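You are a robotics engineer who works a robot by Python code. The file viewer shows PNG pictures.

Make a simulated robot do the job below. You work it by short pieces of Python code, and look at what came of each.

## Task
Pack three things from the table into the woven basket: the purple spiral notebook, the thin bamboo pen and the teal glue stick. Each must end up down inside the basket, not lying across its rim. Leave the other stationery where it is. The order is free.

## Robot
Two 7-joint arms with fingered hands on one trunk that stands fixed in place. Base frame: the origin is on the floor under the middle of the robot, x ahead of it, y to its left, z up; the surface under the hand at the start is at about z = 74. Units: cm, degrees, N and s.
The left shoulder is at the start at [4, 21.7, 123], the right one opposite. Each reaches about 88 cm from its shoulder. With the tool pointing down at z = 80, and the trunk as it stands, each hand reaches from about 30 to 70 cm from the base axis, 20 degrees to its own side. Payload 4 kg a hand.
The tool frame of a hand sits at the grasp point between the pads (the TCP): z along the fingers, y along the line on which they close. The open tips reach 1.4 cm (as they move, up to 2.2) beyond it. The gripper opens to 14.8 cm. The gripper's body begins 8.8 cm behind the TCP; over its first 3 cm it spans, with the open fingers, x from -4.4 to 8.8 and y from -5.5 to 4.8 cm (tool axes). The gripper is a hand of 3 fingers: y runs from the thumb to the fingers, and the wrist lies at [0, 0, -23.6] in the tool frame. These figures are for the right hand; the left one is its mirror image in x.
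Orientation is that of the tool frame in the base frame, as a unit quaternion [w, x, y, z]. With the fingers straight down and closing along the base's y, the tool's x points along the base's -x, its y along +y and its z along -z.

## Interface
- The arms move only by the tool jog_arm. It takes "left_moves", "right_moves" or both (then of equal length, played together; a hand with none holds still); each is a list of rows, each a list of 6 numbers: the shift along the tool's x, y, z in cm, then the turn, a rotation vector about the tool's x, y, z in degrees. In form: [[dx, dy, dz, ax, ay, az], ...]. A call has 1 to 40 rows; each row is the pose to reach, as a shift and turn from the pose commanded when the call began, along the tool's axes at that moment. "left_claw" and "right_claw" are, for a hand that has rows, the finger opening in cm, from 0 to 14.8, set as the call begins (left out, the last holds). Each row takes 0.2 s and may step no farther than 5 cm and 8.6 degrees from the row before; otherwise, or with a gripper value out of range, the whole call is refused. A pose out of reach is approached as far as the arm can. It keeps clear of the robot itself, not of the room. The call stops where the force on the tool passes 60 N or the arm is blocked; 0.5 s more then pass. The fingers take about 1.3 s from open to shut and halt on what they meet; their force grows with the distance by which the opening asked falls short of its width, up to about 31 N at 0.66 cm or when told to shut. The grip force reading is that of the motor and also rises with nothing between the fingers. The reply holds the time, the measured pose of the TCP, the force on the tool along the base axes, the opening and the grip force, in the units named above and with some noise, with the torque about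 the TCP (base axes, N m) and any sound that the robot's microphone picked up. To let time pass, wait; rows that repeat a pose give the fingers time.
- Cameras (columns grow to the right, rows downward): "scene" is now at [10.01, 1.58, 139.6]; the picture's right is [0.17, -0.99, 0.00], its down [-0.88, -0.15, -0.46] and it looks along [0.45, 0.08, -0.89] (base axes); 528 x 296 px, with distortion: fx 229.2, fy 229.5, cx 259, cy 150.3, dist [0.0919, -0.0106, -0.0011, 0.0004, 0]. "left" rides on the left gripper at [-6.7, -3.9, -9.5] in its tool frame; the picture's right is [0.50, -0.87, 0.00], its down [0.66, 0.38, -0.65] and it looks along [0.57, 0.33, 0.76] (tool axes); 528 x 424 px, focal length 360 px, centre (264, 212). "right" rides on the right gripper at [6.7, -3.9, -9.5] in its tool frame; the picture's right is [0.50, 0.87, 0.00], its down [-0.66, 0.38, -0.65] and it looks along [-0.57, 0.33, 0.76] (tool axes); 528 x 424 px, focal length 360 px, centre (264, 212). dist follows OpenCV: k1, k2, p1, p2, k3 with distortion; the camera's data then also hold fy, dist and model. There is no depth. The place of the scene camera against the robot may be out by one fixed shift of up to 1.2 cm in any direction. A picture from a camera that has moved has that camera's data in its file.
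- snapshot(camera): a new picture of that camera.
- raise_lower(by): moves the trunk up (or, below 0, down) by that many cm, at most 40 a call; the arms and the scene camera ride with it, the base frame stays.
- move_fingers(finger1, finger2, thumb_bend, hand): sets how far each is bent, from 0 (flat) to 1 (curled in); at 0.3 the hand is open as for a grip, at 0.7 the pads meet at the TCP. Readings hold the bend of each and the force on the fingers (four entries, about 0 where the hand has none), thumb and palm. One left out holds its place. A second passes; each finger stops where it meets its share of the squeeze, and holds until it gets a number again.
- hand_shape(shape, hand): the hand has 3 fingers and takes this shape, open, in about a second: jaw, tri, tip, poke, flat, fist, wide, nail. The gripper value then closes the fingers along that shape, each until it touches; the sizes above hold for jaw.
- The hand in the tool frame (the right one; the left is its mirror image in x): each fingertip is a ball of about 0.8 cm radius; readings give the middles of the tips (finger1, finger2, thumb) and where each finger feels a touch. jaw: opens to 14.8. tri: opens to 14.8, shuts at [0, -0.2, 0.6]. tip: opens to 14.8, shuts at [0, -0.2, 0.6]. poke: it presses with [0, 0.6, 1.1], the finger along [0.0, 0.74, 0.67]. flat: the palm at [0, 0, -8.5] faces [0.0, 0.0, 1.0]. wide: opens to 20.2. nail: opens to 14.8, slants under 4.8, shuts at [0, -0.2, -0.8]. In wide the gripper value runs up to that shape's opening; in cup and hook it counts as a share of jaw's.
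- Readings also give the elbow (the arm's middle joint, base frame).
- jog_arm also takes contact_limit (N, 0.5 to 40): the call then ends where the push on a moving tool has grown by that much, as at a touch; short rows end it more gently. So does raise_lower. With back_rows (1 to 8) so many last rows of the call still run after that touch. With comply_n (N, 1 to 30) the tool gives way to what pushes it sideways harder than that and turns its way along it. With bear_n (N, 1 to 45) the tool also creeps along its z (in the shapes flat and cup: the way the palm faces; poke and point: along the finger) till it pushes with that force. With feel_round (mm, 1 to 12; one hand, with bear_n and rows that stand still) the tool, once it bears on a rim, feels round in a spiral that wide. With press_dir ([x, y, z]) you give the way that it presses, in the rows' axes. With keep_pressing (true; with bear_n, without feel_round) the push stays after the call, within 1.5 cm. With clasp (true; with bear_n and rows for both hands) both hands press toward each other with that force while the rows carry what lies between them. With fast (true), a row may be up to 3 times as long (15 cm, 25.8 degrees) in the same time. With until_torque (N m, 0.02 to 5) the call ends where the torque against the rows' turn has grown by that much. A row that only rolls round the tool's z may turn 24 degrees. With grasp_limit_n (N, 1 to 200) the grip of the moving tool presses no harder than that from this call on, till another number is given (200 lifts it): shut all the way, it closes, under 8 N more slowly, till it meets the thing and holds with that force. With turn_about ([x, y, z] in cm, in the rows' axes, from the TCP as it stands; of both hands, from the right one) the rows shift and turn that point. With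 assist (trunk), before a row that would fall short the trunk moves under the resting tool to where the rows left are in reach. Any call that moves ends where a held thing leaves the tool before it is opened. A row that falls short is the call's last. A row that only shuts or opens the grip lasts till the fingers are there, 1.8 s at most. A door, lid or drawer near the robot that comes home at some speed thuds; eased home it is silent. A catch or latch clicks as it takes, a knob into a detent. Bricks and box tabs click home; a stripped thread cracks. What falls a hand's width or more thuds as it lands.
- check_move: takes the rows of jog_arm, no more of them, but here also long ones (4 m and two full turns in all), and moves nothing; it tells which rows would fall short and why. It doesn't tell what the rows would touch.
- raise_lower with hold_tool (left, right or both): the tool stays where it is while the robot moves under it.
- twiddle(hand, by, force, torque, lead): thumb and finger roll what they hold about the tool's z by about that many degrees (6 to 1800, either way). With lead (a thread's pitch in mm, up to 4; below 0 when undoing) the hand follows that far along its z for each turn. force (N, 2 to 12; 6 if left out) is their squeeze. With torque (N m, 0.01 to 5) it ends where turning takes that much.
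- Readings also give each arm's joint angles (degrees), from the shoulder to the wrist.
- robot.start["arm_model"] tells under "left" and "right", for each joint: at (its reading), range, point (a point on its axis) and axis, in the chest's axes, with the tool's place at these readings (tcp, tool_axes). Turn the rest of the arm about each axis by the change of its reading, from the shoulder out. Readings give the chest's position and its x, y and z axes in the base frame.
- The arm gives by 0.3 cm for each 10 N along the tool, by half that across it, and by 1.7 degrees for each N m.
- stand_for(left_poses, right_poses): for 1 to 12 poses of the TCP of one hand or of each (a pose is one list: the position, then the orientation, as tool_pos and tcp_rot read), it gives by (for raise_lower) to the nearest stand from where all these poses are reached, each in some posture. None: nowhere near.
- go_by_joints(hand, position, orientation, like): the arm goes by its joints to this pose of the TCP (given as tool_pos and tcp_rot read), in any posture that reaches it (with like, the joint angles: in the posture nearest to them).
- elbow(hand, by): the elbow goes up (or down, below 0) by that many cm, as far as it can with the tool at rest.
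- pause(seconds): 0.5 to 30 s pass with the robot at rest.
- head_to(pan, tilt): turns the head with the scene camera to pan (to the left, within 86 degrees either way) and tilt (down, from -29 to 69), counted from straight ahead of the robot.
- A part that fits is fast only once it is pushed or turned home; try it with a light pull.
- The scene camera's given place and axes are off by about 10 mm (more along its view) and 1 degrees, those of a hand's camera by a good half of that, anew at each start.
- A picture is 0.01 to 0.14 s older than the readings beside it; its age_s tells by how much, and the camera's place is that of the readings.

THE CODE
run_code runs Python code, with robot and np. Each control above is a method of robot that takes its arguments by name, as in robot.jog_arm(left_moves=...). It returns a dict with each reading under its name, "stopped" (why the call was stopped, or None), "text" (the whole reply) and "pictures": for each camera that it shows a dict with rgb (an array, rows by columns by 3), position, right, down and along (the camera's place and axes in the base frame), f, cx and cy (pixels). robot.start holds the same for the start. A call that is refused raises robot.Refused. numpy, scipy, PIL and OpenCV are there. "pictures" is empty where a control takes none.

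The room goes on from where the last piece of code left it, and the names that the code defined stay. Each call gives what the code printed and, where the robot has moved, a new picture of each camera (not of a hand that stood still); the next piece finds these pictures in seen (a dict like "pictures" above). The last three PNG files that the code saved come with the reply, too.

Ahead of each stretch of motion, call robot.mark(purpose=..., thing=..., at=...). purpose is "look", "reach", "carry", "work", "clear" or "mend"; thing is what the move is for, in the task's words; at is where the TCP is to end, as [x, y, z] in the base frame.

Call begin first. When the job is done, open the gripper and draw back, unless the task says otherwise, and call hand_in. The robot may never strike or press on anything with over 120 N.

Request:
begin()

```text
The code runs in /workdir/runs/start0.
time: 0.0
left_tool_pos: [27.12, 40.09, 109.23]
left_tcp_rot: [-0.001, -0.001, 1.0, -0.002]
left_contact_force: [0.7, 0.6, -0.8]
left_ft_torque: [-0.02, 0.0, -0.02]
left_finger_gap: 14.8
left_finger_force: 0.0
left_shape: jaw
left_bend: [0.3, 0.3, 0.3]
left_finger forces: [0.1, 0.1, 0.0, 0.0, 0.1, 0.1]
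left_fingertips: [[-7.03, 4.18, 0.5], [7.13, 4.11, 0.6], [0.05, -8.19, 0.64]]
left_joint angles: [13.6, 99.2, 3.8, 135.9, -110.7, 117.4, -83.3]
left_elbow: [5.35, 57.64, 129.6]
right_tool_pos: [45.01, 3.06, 108.11]
right_tcp_rot: [0.0, 0.0, 1.0, 0.0]
right_contact_force: [0.0, -0.1, 1.3]
right_ft_torque: [0.0, 0.02, 0.0]
right_finger_gap: 14.76
right_finger_force: 0.0
right_shape: jaw
right_bend: [0.3, 0.3, 0.3]
right_finger forces: [0.1, 0.1, 0.0, 0.0, 0.0, 0.0]
right_fingertips: [[7.09, 4.09, 0.56], [-7.09, 4.1, 0.51], [-0.03, -8.22, 0.61]]
right_joint angles: [99.4, 9.4, -85.8, 95.0, -119.2, 116.3, 137.5]
right_elbow: [40.08, -24.42, 129.05]
trunk travel left (down, up): [-40.0, 10.6]
chest position: [0.35, 0.3, 122.93]
chest axes: [[1.0, 0.0004, -0.0035], [-0.0004, 1.0, -0.002], [0.0035, 0.002, 1.0]]
head pan, tilt: [9.8, 62.4]
at 0 s; pictures: scene, right, left
```

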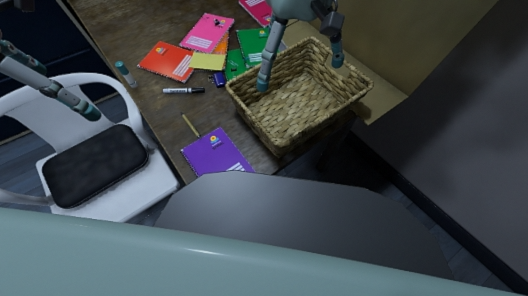

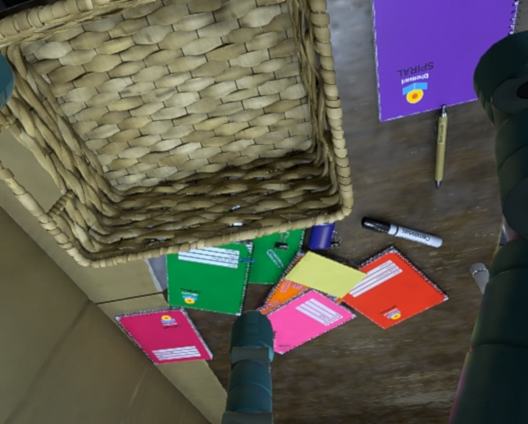

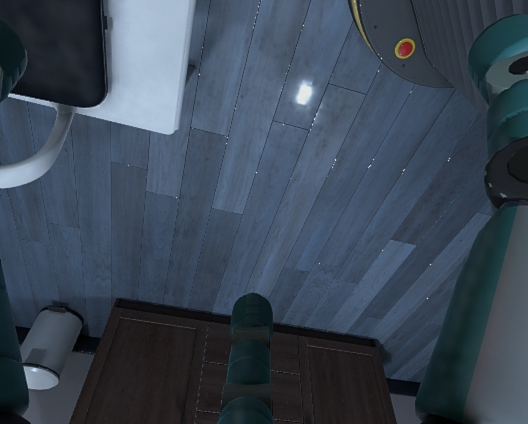

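```python
from PIL import Image
import cv2
print(robot.start.keys())
P=robot.start['pictures']
for k,v in P.items():
    print(k,{a:(b if a!='rgb' else b.shape) for a,b in v.items()})
def up(img,name,s=3,box=None):
    im=Image.fromarray(img)
    if box: im=im.crop(box)
    im=im.resize((int(im.width*s),int(im.height*s)),Image.BICUBIC); im.save(name)
up(P['scene']['rgb'],'s.png',3)
up(P['right']['rgb'],'r.png',2.5)
print(robot.start['arm_model'])
```

```text
dict_keys(['stopped', 'text', 'time', 'left_tool_pos', 'left_tcp_rot', 'left_contact_force', 'left_ft_torque', 'left_finger_gap', 'left_finger_force', 'left_shape', 'left_bend', 'left_finger forces', 'left_fingertips', 'left_joint angles', 'left_elbow', 'right_tool_pos', 'right_tcp_rot', 'right_contact_force', 'right_ft_torque', 'right_finger_gap', 'right_finger_force', 'right_shape', 'right_bend', 'right_finger forces', 'right_fingertips', 'right_joint angles', 'right_elbow', 'trunk travel left (down, up)', 'chest position', 'chest axes', 'head pan, tilt', 'pictures', 'arm_model'])
scene {'position': array([ 10.01,   1.58, 139.6 ]), 'right': array([ 0.1709, -0.9853,  0.0013]), 'down': array([-0.8752, -0.1524, -0.4592]), 'along': array([ 0.4526,  0.0773, -0.8883]), 'f': 229.2, 'cx': 259.0, 'cy': 150.3, 'fy': 229.5, 'dist': array([ 0.0919, -0.0106, -0.0011,  0.0004,  0.    ]), 'model': 'radial', 'age_s': 0.082, 'rgb': (296, 528, 3)}
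right {'position': array([ 38.26,  -0.91, 117.66]), 'right': array([-0.5008,  0.8655,  0.0012]), 'down': array([0.6569, 0.3792, 0.6517]), 'along': array([ 0.5636,  0.3272, -0.7585]), 'f': 360.1, 'cx': 264.0, 'cy': 212.0, 'age_s': 0.063, 'rgb': (424, 528, 3)}
left {'position': array([ 33.87,  36.21, 118.79]), 'right': array([-0.4979, -0.8672,  0.0031]), 'down': array([-0.6551,  0.3785,  0.654 ]), 'along': array([-0.5683,  0.3236, -0.7565]), 'f': 360.1, 'cx': 264.0, 'cy': 212.0, 'age_s': 0.093, 'rgb': (424, 528, 3)}
{'left': {'at': [13.64, 99.15, 3.76, 135.92, -110.72, 117.42, -83.34], 'range': [[-66.0, 170.0], [-23.0, 147.0], [-147.0, 147.0], [2.0, 144.0], [-164.0, 164.0], [-164.0, 164.0], [-172.0, 172.0]], 'point': [[3.57, 14.4, 0.12], [3.57, 21.41, 0.14], [3.15, 32.23, 1.85], [5.04, 57.43, 6.75], [13.16, 53.1, 8.6], [26.2, 39.56, 10.44], [26.24, 39.58, 4.94]], 'axis': [[0.0, -1.0, -0.002], [0.971, -0.0005, 0.2393], [0.0381, -0.987, -0.1563], [0.2994, 0.1605, -0.9405], [-0.6906, 0.7166, -0.0975], [0.0961, 0.8589, 0.503], [-0.0061, -0.0026, 1.0]], 'slides': [False, False, False, False, False, False, False], 'tcp': [26.35, 39.62, -13.13], 'tool_axes': [[-1.0, -0.0015, -0.0061], [-0.0015, 1.0, 0.0026], [0.0061, 0.0026, -1.0]]}, 'right': {'at': [99.38, 9.37, -85.83, 94.95, -119.16, 116.29, 137.51], 'range': [[-66.0, 170.0], [-23.0, 147.0], [-147.0, 147.0], [2.0, 144.0], [-164.0, 164.0], [-164.0, 164.0], [-172.0, 172.0]], 'point': [[3.57, -14.88, 0.07], [3.57, -21.9, 0.05], [14.23, -23.69, 1.85], [39.54, -24.9, 6.34], [43.06, -16.29, 7.62], [44.26, 2.49, 9.25], [44.28, 2.51, 3.75]], 'axis': [[0.0, -1.0, -0.002], [0.1664, 0.0019, -0.9861], [0.9729, -0.1631, 0.1639], [-0.1776, -0.0736, 0.9813], [0.0634, 0.9943, 0.0861], [-0.6359, 0.587, -0.501], [0.0048, 0.0038, -1.0]], 'slides':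 [False, False, False, False, False, False, False], 'tcp': [44.37, 2.58, -14.32], 'tool_axes': [[-1.0, 0.0004, -0.0048], [0.0003, 1.0, 0.0038], [0.0048, 0.0038, -1.0]]}}
at 0 s; pictures: s.png, r.png
```

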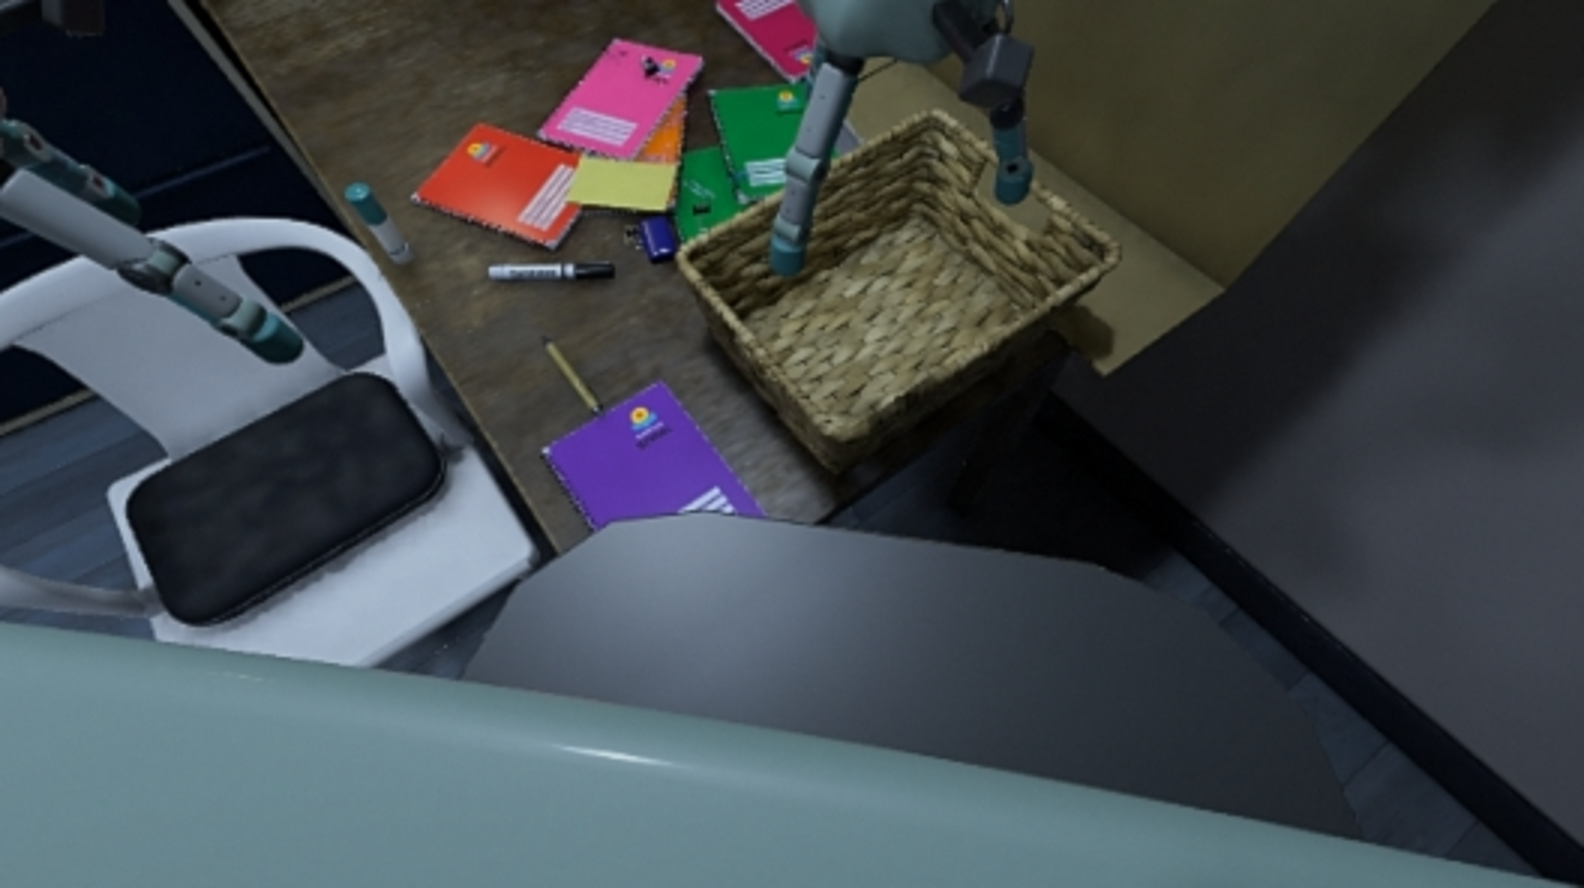

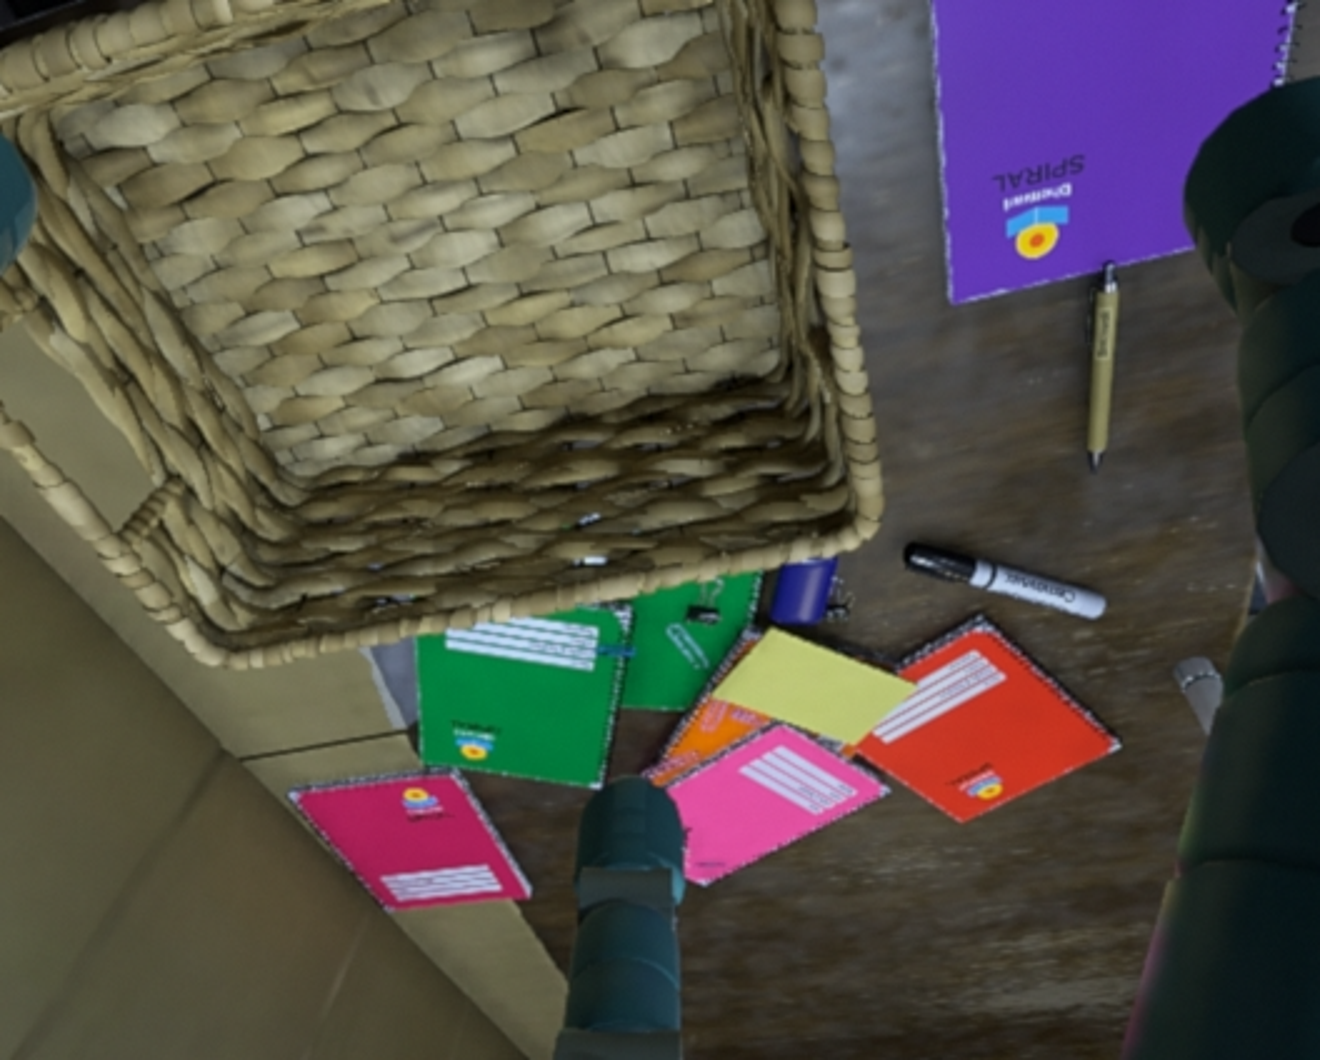

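```python
from scipy.spatial.transform import Rotation as Rot
def ray(c,u,v):
    if 'dist' in c and c.get('dist') is not None:
        K=np.array([[c['f'],0,c['cx']],[0,c.get('fy',c['f']),c['cy']],[0,0,1]])
        x,y=cv2.undistortPoints(np.array([[[u,v]]],float),K,np.array(c['dist'],float))[0,0]
    else:
        x,y=(u-c['cx'])/c['f'],(v-c['cy'])/c['f']
    d=x*np.array(c['right'])+y*np.array(c['down'])+np.array(c['along'])
    return np.array(c['position'],float),d/np.linalg.norm(d)
def onz(c,u,v,z):
    o,d=ray(c,u,v); return o+d*(z-o[2])/d[2]
def tri(*obs):
    A=np.zeros((3,3));b=np.zeros(3);rs=[]
    for c,u,v in obs:
        o,d=ray(c,u,v);M=np.eye(3)-np.outer(d,d);A+=M;b+=M@o;rs.append((o,M))
    p=np.linalg.solve(A,b)
    return p.round(2),[round(float(np.linalg.norm(M@(p-o))),2) for o,M in rs]
def proj(c,p):
    q=np.array(p,float)-c['position']; x,y,z=q@c['right'],q@c['down'],q@c['along']
    if 'dist' in c and c.get('dist') is not None:
        K=np.array([[c['f'],0,c['cx']],[0,c.get('fy',c['f']),c['cy']],[0,0,1]])
        return cv2.projectPoints(np.array([[x,y,z]]),np.zeros(3),np.zeros(3),K,np.array(c['dist'],float))[0][0,0]
    return np.array([c['cx']+c['f']*x/z,c['cy']+c['f']*y/z])
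S0=P['scene'];R0=P['right'];L0=P['left']
def s3(u,v): return (S0,u/3-.33,v/3-.33)
def r25(u,v): return (R0,u/2.5-.3,v/2.5-.3)
pairs={'nb far-right corner':((661,380),(952,303)),
'nb logo':((641,416),(1037,241)),
'pen tip':((544,338),(1094,470)),
'pen end':((601,412),(1109,262)),
'marker black end':((614,270),(905,553)),
'marker white end':((489,272),(1105,606)),
'red left corner':((412,198),(1121,744)),
'red top corner':((478,123),(962,822)),
'basket rim far-left':((680,257),(878,538)),
'basket rim far-right':((935,112),(215,662)),
'glue base':((402,256),(1192,670)),
'pink corner':((539,134),(888,790)),
'basket floor far-right':((917,212),(290,480)),
}
for k,(a,b) in pairs.items():
    print(k,tri(s3(*a),r25(*b)), onz(*s3(*a),74).round(1), onz(*r25(*b),74).round(1))
def topview(c,z,name,x0=10,x1=90,y0=-30,y1=60,s=10):
    xs=np.arange(x1,x0,-1/s);ys=np.arange(y1,y0,-1/s)
    X,Y=np.meshgrid(xs,ys,indexing='ij')
    q=np.stack([X,Y,np.full_like(X,z)],-1)-c['position']
    x,y,zz=q@c['right'],q@c['down'],q@c['along']
    a,b=x/zz,y/zz
    if c.get('dist') is not None:
        k1,k2,p1,p2,k3=c['dist'];r2=a*a+b*b;k=1+k1*r2+k2*r2*r2
        a,b=a*k+2*p1*a*b+p2*(r2+2*a*a),b*k+p1*(r2+2*b*b)+2*p2*a*b
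    u=c['cx']+c['f']*a;v=c['cy']+c.get('fy',c['f'])*b
    u[zz<=0]=-1
    im=cv2.remap(c['rgb'],u.astype('f4'),v.astype('f4'),cv2.INTER_CUBIC).copy()
    st=10 if x1-x0>40 else 5 if x1-x0>20 else 2
    for xx in range(int(np.ceil(x0/st)*st),int(x1)+1,st):
        r=int((x1-xx)*s);cv2.line(im,(0,r),(im.shape[1],r),(255,255,255),1);cv2.putText(im,str(xx),(2,r-2),0,0.45,(255,255,0),1)
    for yy in range(int(np.ceil(y0/st)*st),int(y1)+1,st):
        r=int((y1-yy)*s);cv2.line(im,(r,0),(r,im.shape[0]),(255,255,255),1);cv2.putText(im,str(yy),(r+2,12),0,0.45,(255,255,0),1)
    if name: Image.fromarray(im).save(name)
    return im
topview(S0,74,'ts.png');topview(R0,74,'tr.png');
```

```text
nb far-right corner (array([48.35, 21.1 , 77.37]), [0.31, 0.31]) [50.2 21.9 74. ] [49.4 23.3 74. ]
nb logo (array([43.96, 22.35, 77.06]), [0.52, 0.52]) [45.2 22.9 74. ] [44.7 24.7 74. ]
pen tip (array([52.25, 35.61, 76.36]), [0.43, 0.43]) [53.4 36.5 74. ] [53.4 38.2 74. ]
pen end (array([43.14, 26.03, 77.63]), [0.16, 0.16]) [44.9 27.3 74. ] [43.7 28.7 74. ]
marker black end (array([62.34, 30.14, 77.09]), [0.2, 0.2]) [64.7 31.4 74. ] [64.4 32.7 74. ]
marker white end (array([59.39, 44.06, 77.13]), [0.27, 0.27]) [61.5 46.  74. ] [61.3 47.9 74. ]
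red left corner (array([69.69, 57.78, 76.11]), [0.38, 0.38]) [71.2 59.3 74. ] [71.8 61.3 74. ]
red top corner (array([83.38, 54.14, 76.66]), [0.32, 0.32]) [86.  56.1 74. ] [86.8 58.1 74. ]
basket rim far-left (array([54.57, 18.79, 89.76]), [0.3, 0.3]) [68.2 24.  74. ] [64.2 30.4 74. ]
basket rim far-right (array([ 51.92,  -1.59, 108.29]), [0.51, 0.51]) [99.6 -5.2 74. ] [97.9 -3.9 74. ]
glue base (array([61.5 , 56.15, 75.33]), [0.55, 0.55]) [61.9 56.8 74. ] [62.8 58.7 74. ]
pink corner (array([82.74, 45.73, 76.84]), [0.23, 0.23]) [85.7 47.6 74. ] [86.2 49.2 74. ]
basket floor far-right (array([64.93, -2.91, 88.66]), [0.16, 0.16]) [80.7 -4.4 74. ] [78.5 -3.7 74. ]
at 0 s; pictures: ts.png, tr.png
```

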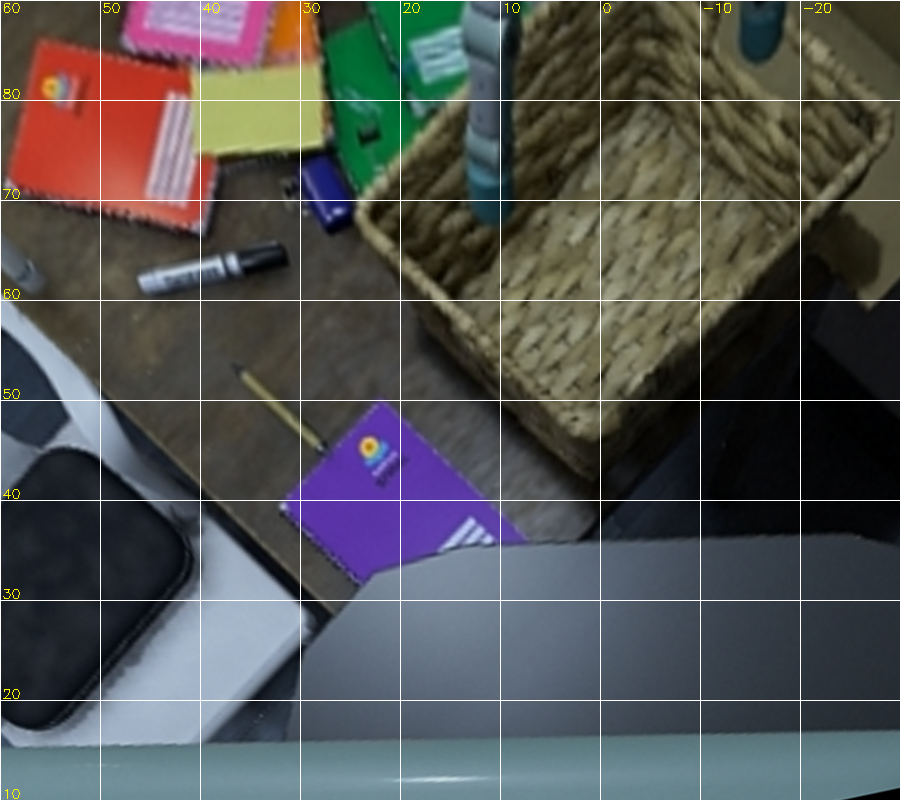

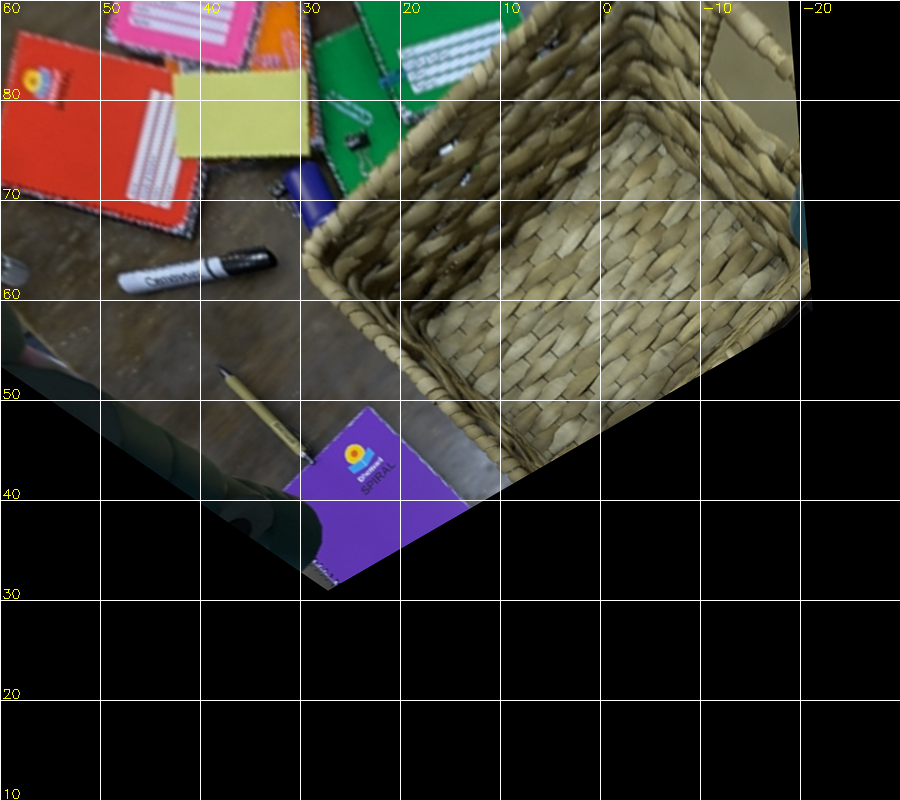

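```python
def q2R(q): return Rot.from_quat([q[1],q[2],q[3],q[0]])
def R2q(R): x,y,z,w=R.as_quat(); return [float(w),float(x),float(y),float(z)]
last=robot.start
cmd={h:(np.array(last[h+'_tool_pos'],float),q2R(last[h+'_tcp_rot'])) for h in('left','right')}
RD=Rot.from_matrix(np.diag([-1.,1,-1]))
def yawR(a): return Rot.from_euler('z',a,degrees=True)*RD
def frame(z,y):
    z=np.array(z,float);z/=np.linalg.norm(z);y=np.array(y,float);y-=z*(y@z);y/=np.linalg.norm(y)
    return Rot.from_matrix(np.stack([np.cross(y,z),y,z],1))
from scipy.interpolate import PchipInterpolator, CubicSpline
from scipy.spatial.transform import Slerp
def path(h,wps,vmax=4.0,wmax=7.0,n=None,start=None,smooth=True):
    """flowing path through waypoints [(pos,Rot)], eased at both ends; returns list of poses"""
    st=start or cmd[h]
    W=[st]+[(np.array(p,float),R) for p,R in wps]
    L=[max(np.linalg.norm(b[0]-a[0])/vmax,np.degrees((a[1].inv()*b[1]).magnitude())/wmax,1e-3) for a,b in zip(W,W[1:])]
    t=np.r_[0,np.cumsum(L)]
    pi=PchipInterpolator(t,np.array([w[0] for w in W])); sl=Slerp(t,Rot.concatenate([w[1] for w in W]))
    N=n or max(1,int(np.ceil(t[-1]+(2 if smooth else 0))))
    while True:
        v=np.ones(N)
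        if smooth and N>=4:
            v[0]=v[-1]=.35;v[1]=v[-2]=.75
        s=np.cumsum(v)/v.sum()*t[-1]; s=np.minimum(s,t[-1])
        out=[(pi(x),sl(x)) for x in s]
        A=[st]+out
        if all(np.linalg.norm(b[0]-a[0])<4.9 and np.degrees((a[1].inv()*b[1]).magnitude())<8.4 for a,b in zip(A,A[1:])): return out
        N+=1
def rows(h,poses):
    p0,R0_=cmd[h]
    return [[float(x) for x in np.r_[R0_.inv().apply(p-p0),(R0_.inv()*R).as_rotvec(degrees=True)]] for p,R in poses]
def show(r,hs=('left',)):
    print('t',r['time'],'stopped',r['stopped'])
    for h in hs:
        print(h,{k[len(h)+1:]:v for k,v in r.items() if k.startswith(h+'_')})
def sync(h,r):
    cmd[h]=(np.array(r[h+'_tool_pos'],float),q2R(r[h+'_tcp_rot']))
def go(left=None,right=None,**kw):
    global last
    a={}
    if left is not None and right is not None:
        n=max(len(left),len(right)); left=left+[left[-1]]*(n-len(left)); right=right+[right[-1]]*(n-len(right))
    if left is not None: a['left_moves']=rows('left',left)
    if right is not None: a['right_moves']=rows('right',right)
    r=robot.jog_arm(**a,**kw); last=r
    for h,pp in(('left',left),('right',right)):
        if pp is None: continue
        if r['stopped'] or 'bear_n' in kw or 'comply_n' in kw or np.linalg.norm(np.array(r[h+'_tool_pos'])-pp[-1][0])>1.0: sync(h,r)
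        else: cmd[h]=(np.array(pp[-1][0]),pp[-1][1])
    show(r,[h for h,pp in(('left',left),('right',right)) if pp is not None])
    return r
def chk(h,poses):
    r=robot.check_move(**{h+'_moves':rows(h,poses)}); print(r['text']); return r
for z in (88,90,92):
    print(z,[onz(*s3(*p),z).round(1)[:2] for p in [(680,257),(935,112),(1120,250),(835,440)]],[onz(*r25(*p),z).round(1)[:2] for p in [(878,538),(215,662)]])
print('glue top',[onz(*s3(358,192),z).round(1) for z in (82,84,86,88)])
chk('left',[(np.array([43,34,98.]),yawR(46)),(np.array([48,32,86.]),yawR(46)),(np.array([48,32,75.]),yawR(46)),(np.array([48,32,100.]),yawR(46)),(np.array([54,4,100.]),yawR(46))])
up(R0['rgb'],'a.png',8,(390,70,490,200))
up(S0['rgb'],'b.png',8,(100,50,260,190))
```

```text
88 [array([55.8, 19.2]), array([80.5, -3.7]), array([ 63.5, -22.7]), array([38.3,  1.5])] [array([55.9, 20.3]), array([78.8, -3. ])]
90 [array([54. , 18.5]), array([77.8, -3.5]), array([ 61.4, -21.7]), array([37.2,  1.5])] [array([54.7, 18.9]), array([76.1, -2.8])]
92 [array([52.2, 17.8]), array([75. , -3.3]), array([ 59.3, -20.8]), array([36.1,  1.5])] [array([53.5, 17.5]), array([73.3, -2.7])]
glue top [array([63.3, 58.2, 82. ]), array([61.5, 56.2, 84. ]), array([59.6, 54.3, 86. ]), array([57.8, 52.3, 88. ])]
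left hand would fall short: row 2, 3, 4, 5 (row 2: joint 1, 2 at its end (1 is at the shoulder); short by 0.7 cm and 0.0 degrees; another posture of the arm reaches the last pose; with assist the robot looks for a place from which the rows are in reach)
left fingertips at the last pose, as now bent (base frame): [[55.8, 11.9, 99.6], [45.9, 1.7, 99.5], [59.7, -1.8, 99.6]]
at 0 s; pictures: scene, a.png, b.png
```

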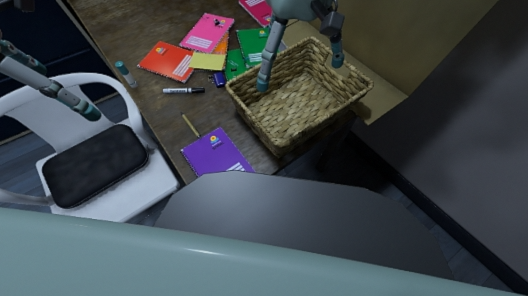

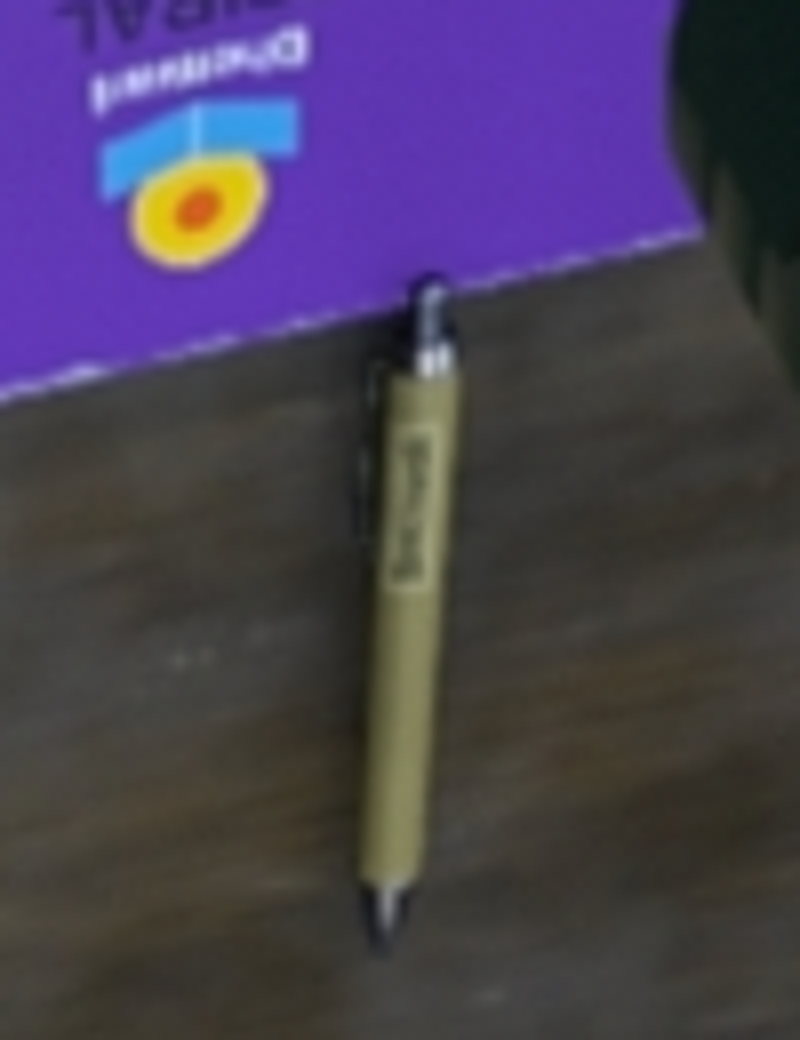

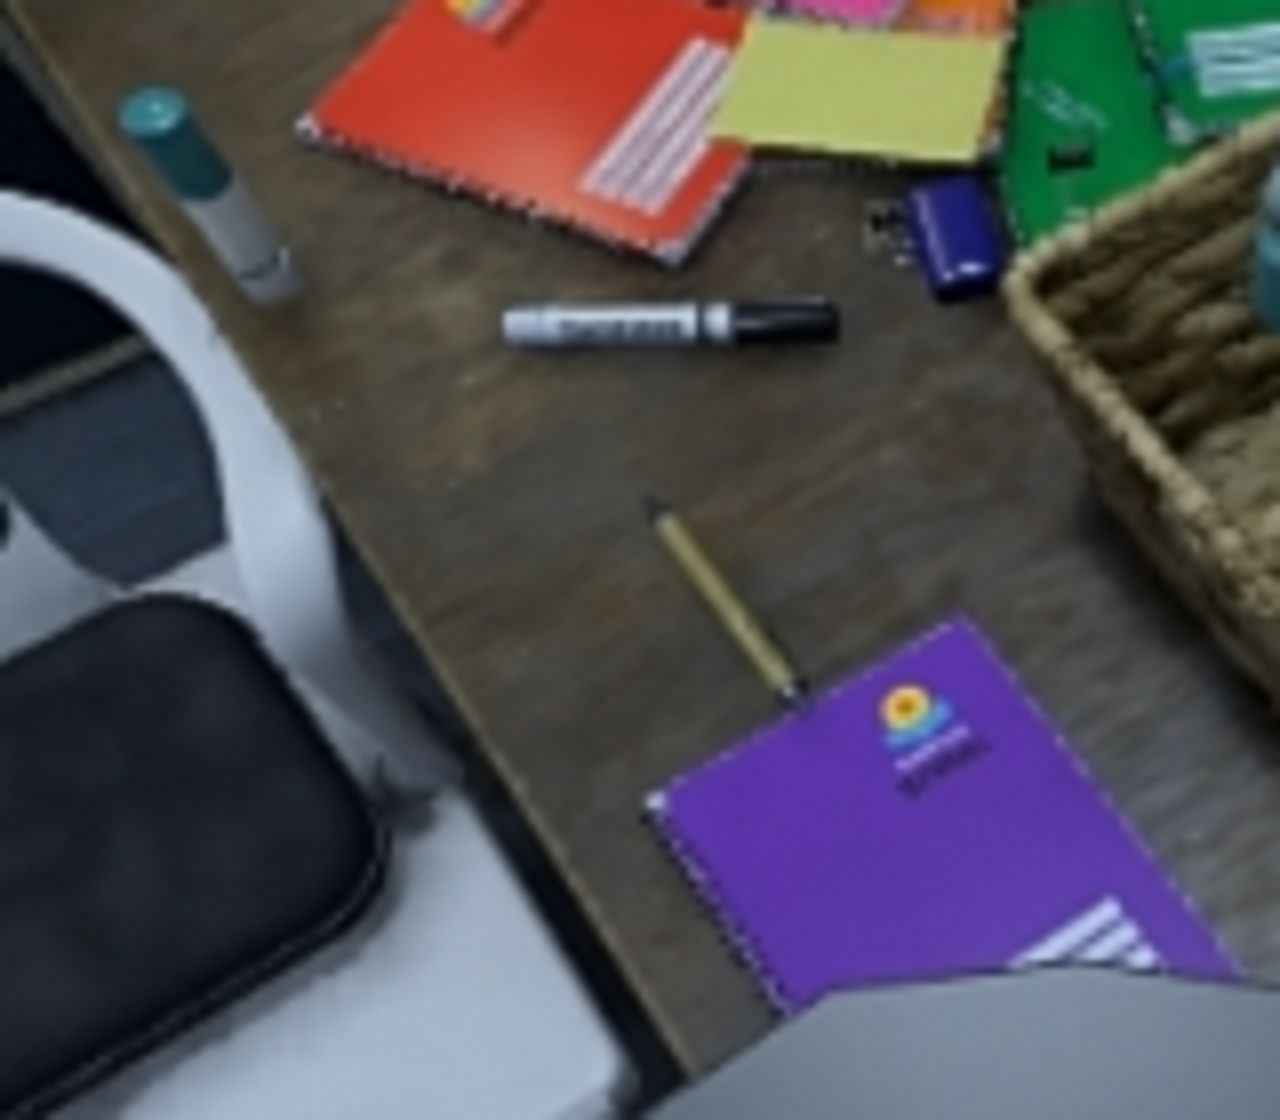

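```python
from scipy.optimize import least_squares
AM=robot.start['arm_model']
def fk(h,q,chest=None,pts=False):
    m=AM[h]; R=np.eye(3); t=np.zeros(3); Ps=[]
    for i in range(7):
        a=np.array(m['axis'][i]);a=a/np.linalg.norm(a);p=np.array(m['point'][i])
        Ps.append(R@p+t)
        Ri=Rot.from_rotvec(a*np.radians(q[i]-m['at'][i])).as_matrix()
        t=t+R@(p-Ri@p); R=R@Ri
    c=np.array(last['chest position'] if chest is None else chest); C=np.array(last['chest axes']).T
    pos=c+C@(R@np.array(m['tcp'])+t); Rt=Rot.from_matrix(C@R@np.array(m['tool_axes']).T)
    if pts: return pos,Rt,[c+C@x for x in Ps]
    return pos,Rt
def ik(h,p,R,q0,chest=None,w=0.01,qref=None):
    rg=np.array(AM[h]['range']); qref=np.array(q0 if qref is None else qref,float)
    def f(q):
        a,b=fk(h,q,chest); return np.r_[a-p,(R.inv()*b).as_rotvec(degrees=True)*.5,w*(q-qref)]
    s=least_squares(f,np.clip(q0,rg[:,0]+1.01,rg[:,1]-1.01),bounds=(rg[:,0]+1,rg[:,1]-1))
    e=f(s.x); return s.x,np.linalg.norm(e[:3]),np.linalg.norm(e[3:6])*2
print(fk('left',last['left_joint angles'])[0])
rng=np.random.default_rng(0)
def sols(h,p,R,chest=None,n=25):
    rg=np.array(AM[h]['range']);out=[]
    for i in range(n):
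        q,e,er=ik(h,np.array(p,float),R,rng.uniform(rg[:,0],rg[:,1]),chest,w=0.001)
        if e<.2 and er<.5: out.append((q.round(0),fk(h,q,chest,True)[2][3].round(0)))
    for q,el in sorted(out,key=lambda x:x[1][2]): print('  ',q,el)
for yw in (46,-134):
    print(yw); sols('left',[48,32,76],yawR(yw))
for yw in (46,-134):
  for z in (98,92,86):
    print(yw,z);chk('left',path('left',[([48,32,z],yawR(yw))]))
```

```text
[ 26.64446317  39.91661336 109.64726259]
46
   [  28.   -4.   25.   87.   42. -145.  167.] [24. 20. 92.]
   [  24.   10.    6.   87.  127.  148. -111.] [21. 29. 92.]
   [  24.   18.   -5.   87.   76. -143. -164.] [21. 33. 93.]
   [  29.   32.  -26.   87.   84. -126. -159.] [21. 40. 97.]
   [  46.  -22.   64.   87.   92.  114. -137.] [ 30.  11. 100.]
   [  47.  -22.   64.   87.  -12. -114.  119.] [ 30.  11. 100.]
   [  48.   47.  -66.   87. -147.   96.  -36.] [ 25.  46. 106.]
   [ 77. -22. 116.  87. -59. -70.  84.] [ 38.  11. 114.]
   [  87.  -16.  133.   87.   78.   53. -132.] [ 39.  14. 119.]
   [  87.   41. -133.   87. -105.   52.  -10.] [ 33.  44. 119.]
   [  93.   -9.  146.   87.   71.   40. -127.] [ 40.  17. 122.]
   [ 93.  -9. 146.  87. -88. -40.  74.] [ 40.  17. 122.]
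   [  93.   -9.  146.   87.   71.   40. -127.] [ 40.  17. 122.]
   [  93.   36. -146.   87.  -94.   42.   -8.] [ 34.  42. 122.]
-134
   [ 26.  27. -17.  87. 163. 134. 101.] [21. 37. 95.]
   [  47.  -22.   64.   87.  -12. -114.  -61.] [ 30.  11. 100.]
   [ 46. -22.  64.  87.  92. 114.  43.] [ 30.  11. 100.]
   [ 46. -22.  64.  87.  92. 114.  43.] [ 30.  11. 100.]
   [  37.   41.  -46.   87. -163.  110.  131.] [ 23.  44. 101.]
   [  37.   41.  -46.   87. -163.  110.  131.] [ 23.  44. 101.]
   [  37.   41.  -46.   87. -163.  110.  131.] [ 23.  44. 101.]
   [  57.   48.  -83.   87. -136.   86.  152.] [ 26.  47. 109.]
   [  71.   48. -105.   87.   97.  -72.   21.] [ 29.  47. 114.]
   [ 79. -21. 119.  87.  82.  67.  46.] [ 38.  11. 115.]
   [  77.   46. -115.   87. -117.   65.  164.] [ 30.  46. 116.]
   [  90.   39. -141.   87.  105.  -46.   15.] [ 34.  43. 121.]
   [  90.   39. -140.   87.  -99.   46.  171.] [ 34.  43. 121.]
   [ 93.  -9. 146.  87.  71.  40.  53.] [ 40.  17. 122.]
46 98
every row is in reach
left fingertips at the last pose, as now bent (base frame): [[49.8, 39.9, 97.7], [40.0, 29.7, 97.6], [53.7, 26.2, 97.6]]
46 92
every row is in reach
left fingertips at the last pose, as now bent (base frame): [[49.8, 39.9, 91.7], [40.0, 29.7, 91.6], [53.8, 26.3, 91.6]]
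46 86
left hand would fall short: row 11 (row 11: joint 1, 2 at its end (1 is at the shoulder); short by 0.5 cm and 1.0 degrees; another posture of the arm reaches the last pose; with assist the robot looks for a place from which the rows are in reach)
left fingertips at the last pose, as now bent (base frame): [[49.9, 39.9, 85.7], [40.0, 29.7, 85.6], [53.8, 26.3, 85.6]]
-134 98
left hand would fall short: row 18, 19, 20, 21, 22 (row 18: joint 7 at its end (1 is at the shoulder); short by 1.0 cm and 6.0 degrees; another posture of the arm reaches the last pose; with assist the robot looks for a place from which the rows are in reach)
left fingertips at the last pose, as now bent (base frame): [[45.9, 24.0, 97.6], [55.7, 34.2, 97.7], [42.0, 37.6, 97.7]]
-134 92
left hand would fall short: row 19, 20, 21, 22 (row 19: joint 7 at its end (1 is at the shoulder); short by 1.4 cm and 7.0 degrees; another posture of the arm reaches the last pose; with assist the robot looks for a place from which the rows are in reach)
left fingertips at the last pose, as now bent (base frame): [[45.9, 24.0, 91.6], [55.7, 34.2, 91.7], [42.0, 37.7, 91.7]]
-134 86
left hand would fall short: row 19, 20, 21, 22 (row 19: joint 1, 7 at its end (1 is at the shoulder); short by 0.5 cm and 2.0 degrees; another posture of the arm reaches the last pose; with assist the robot looks for a place from which the rows are in reach)
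left fingertips at the last pose, as now bent (base frame): [[45.9, 24.0, 85.6], [55.8, 34.2, 85.7], [42.0, 37.7, 85.7]]
at 0 s; pictures: scene
```

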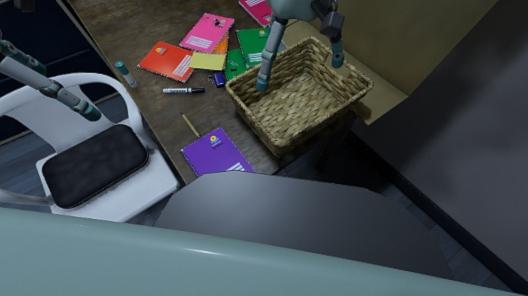

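```python
q0=np.array(last['left_joint angles'])
for ref in ([55,55,-65,110,-140,105,-40],[45,50,-50,110,-150,115,-45]):
    q,e,er=ik('left',np.array([45,33,96.]),yawR(46),ref,w=0.02); print(q.round(1),e,er)
    for s in np.linspace(0,1,9):
        p,R,Ps=fk('left',q0+(q-q0)*s,pts=True); print('  ',p.round(1),R.apply([0,0,1]).round(2),Ps[3].round(0))
```

```text
[  68.3   58.6  -66.7  109.2 -140.6  121.1  -37.8] 0.016509307783438985 0.04466318922379991
   [ 26.6  39.9 109.6] [ 0.  0. -1.] [  5.  58. 130.]
   [ 28.4  40.4 107.6] [ 0.02 -0.06 -1.  ] [  6.  58. 126.]
   [ 30.3  40.4 105.4] [ 0.02 -0.11 -0.99] [  7.  58. 123.]
   [ 32.4  39.9 103.2] [ 0.02 -0.14 -0.99] [  9.  58. 120.]
   [ 34.7  38.9 101.1] [ 0.01 -0.16 -0.99] [ 11.  57. 118.]
   [37.2 37.5 99.2] [ 0.   -0.15 -0.99] [ 14.  56. 117.]
   [39.7 35.9 97.7] [-0.01 -0.13 -0.99] [ 18.  55. 116.]
   [42.3 34.4 96.6] [-0.01 -0.08 -1.  ] [ 21.  53. 116.]
   [45. 33. 96.] [ 0. -0. -1.] [ 24.  51. 116.]
[  60.1   56.1  -54.7  109.2 -150.3  131.3  -45.3] 0.019989466697891027 0.05657977315737665
   [ 26.6  39.9 109.6] [ 0.  0. -1.] [  5.  58. 130.]
   [ 28.4  40.7 107.7] [ 0.02 -0.05 -1.  ] [  6.  58. 126.]
   [ 30.4  40.9 105.6] [ 0.03 -0.08 -1.  ] [  7.  58. 123.]
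   [ 32.5  40.6 103.4] [ 0.03 -0.11 -0.99] [  9.  58. 120.]
   [ 34.8  39.7 101.3] [ 0.02 -0.13 -0.99] [ 12.  57. 117.]
   [37.2 38.4 99.4] [ 0.01 -0.12 -0.99] [ 14.  56. 115.]
   [39.7 36.8 97.8] [ 0.   -0.1  -0.99] [ 18.  55. 114.]
   [42.4 34.9 96.6] [-0.   -0.06 -1.  ] [ 21.  53. 113.]
   [45. 33. 96.] [ 0. -0. -1.] [ 24.  51. 113.]
at 0 s; pictures: none, as the robot has not moved
```

```python
q,e,er=ik('left',np.array([47,33,93.]),yawR(46),[60,52,-68,105,-140,110,-38],w=0.02);print(q.round(1))
robot.mark(purpose='reach',thing='thin bamboo pen',at=[47,33,93])
r=robot.go_by_joints(hand='left',position=[47,33,93],orientation=R2q(yawR(46)),like=[float(x) for x in q]);last=r
show(r);print(r['text'][:300]);cmd['left']=(np.array([47,33,93.]),yawR(46))
```

```text
[  66.5   56.   -68.4  103.7 -141.   116.2  -38.1]
t 3.6 stopped None
left {'tool_pos': [47.02, 32.96, 92.93], 'tcp_rot': [0.002, -0.389, 0.921, -0.001], 'contact_force': [0.4, -0.5, 0.1], 'ft_torque': [-0.03, 0.0, 0.0], 'finger_gap': 14.8, 'finger_force': 0.1, 'shape': 'jaw', 'bend': [0.3, 0.3, 0.3], 'finger forces': [0.0, 0.0, 0.0, 0.0, 0.0, 0.0], 'fingertips': [[-7.03, 4.18, 0.5], [7.13, 4.11, 0.6], [0.05, -8.19, 0.64]], 'joint angles': [67.2, 56.8, -69.4, 105.4, -140.3, 115.6, -36.8], 'elbow': [25.03, 50.69, 115.45]}
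time: 3.6
left_tool_pos: [47.02, 32.96, 92.93]
left_tcp_rot: [0.002, -0.389, 0.921, -0.001]
left_contact_force: [0.4, -0.5, 0.1]
left_ft_torque: [-0.03, 0.0, 0.0]
left_finger_gap: 14.8
left_finger_force: 0.1
left_shape: jaw
left_bend: [0.3, 0.3, 0.3]
left_finger forces: [0.0, 0.0, 0.0, 0.0, 0.0, 0.0
at 4 s; pictures: scene, left
```

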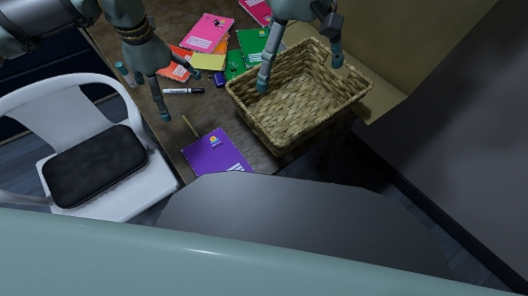

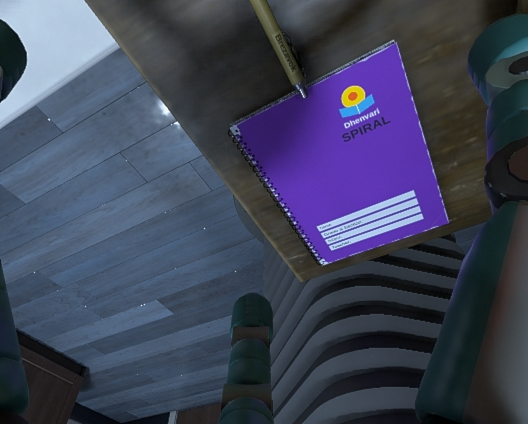

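```python
L1=seen['left'];S1=seen['scene']
print({a:b for a,b in L1.items() if a!='rgb'})
up(L1['rgb'],'a.png',4,(200,0,500,300))
up(L1['rgb'],'b.png',10,(220,20,340,150))
up(L1['rgb'],'c.png',10,(330,20,450,120))
```

```text
{'position': array([ 54.46,  35.04, 102.48]), 'right': array([ 2.714e-01, -9.625e-01, -6.000e-04]), 'down': array([-0.7293, -0.2061,  0.6523]), 'along': array([-0.628 , -0.1767, -0.7579]), 'f': 360.1, 'cx': 264.0, 'cy': 212.0, 'age_s': 0.084}
at 4 s; pictures: a.png, b.png, c.png
```

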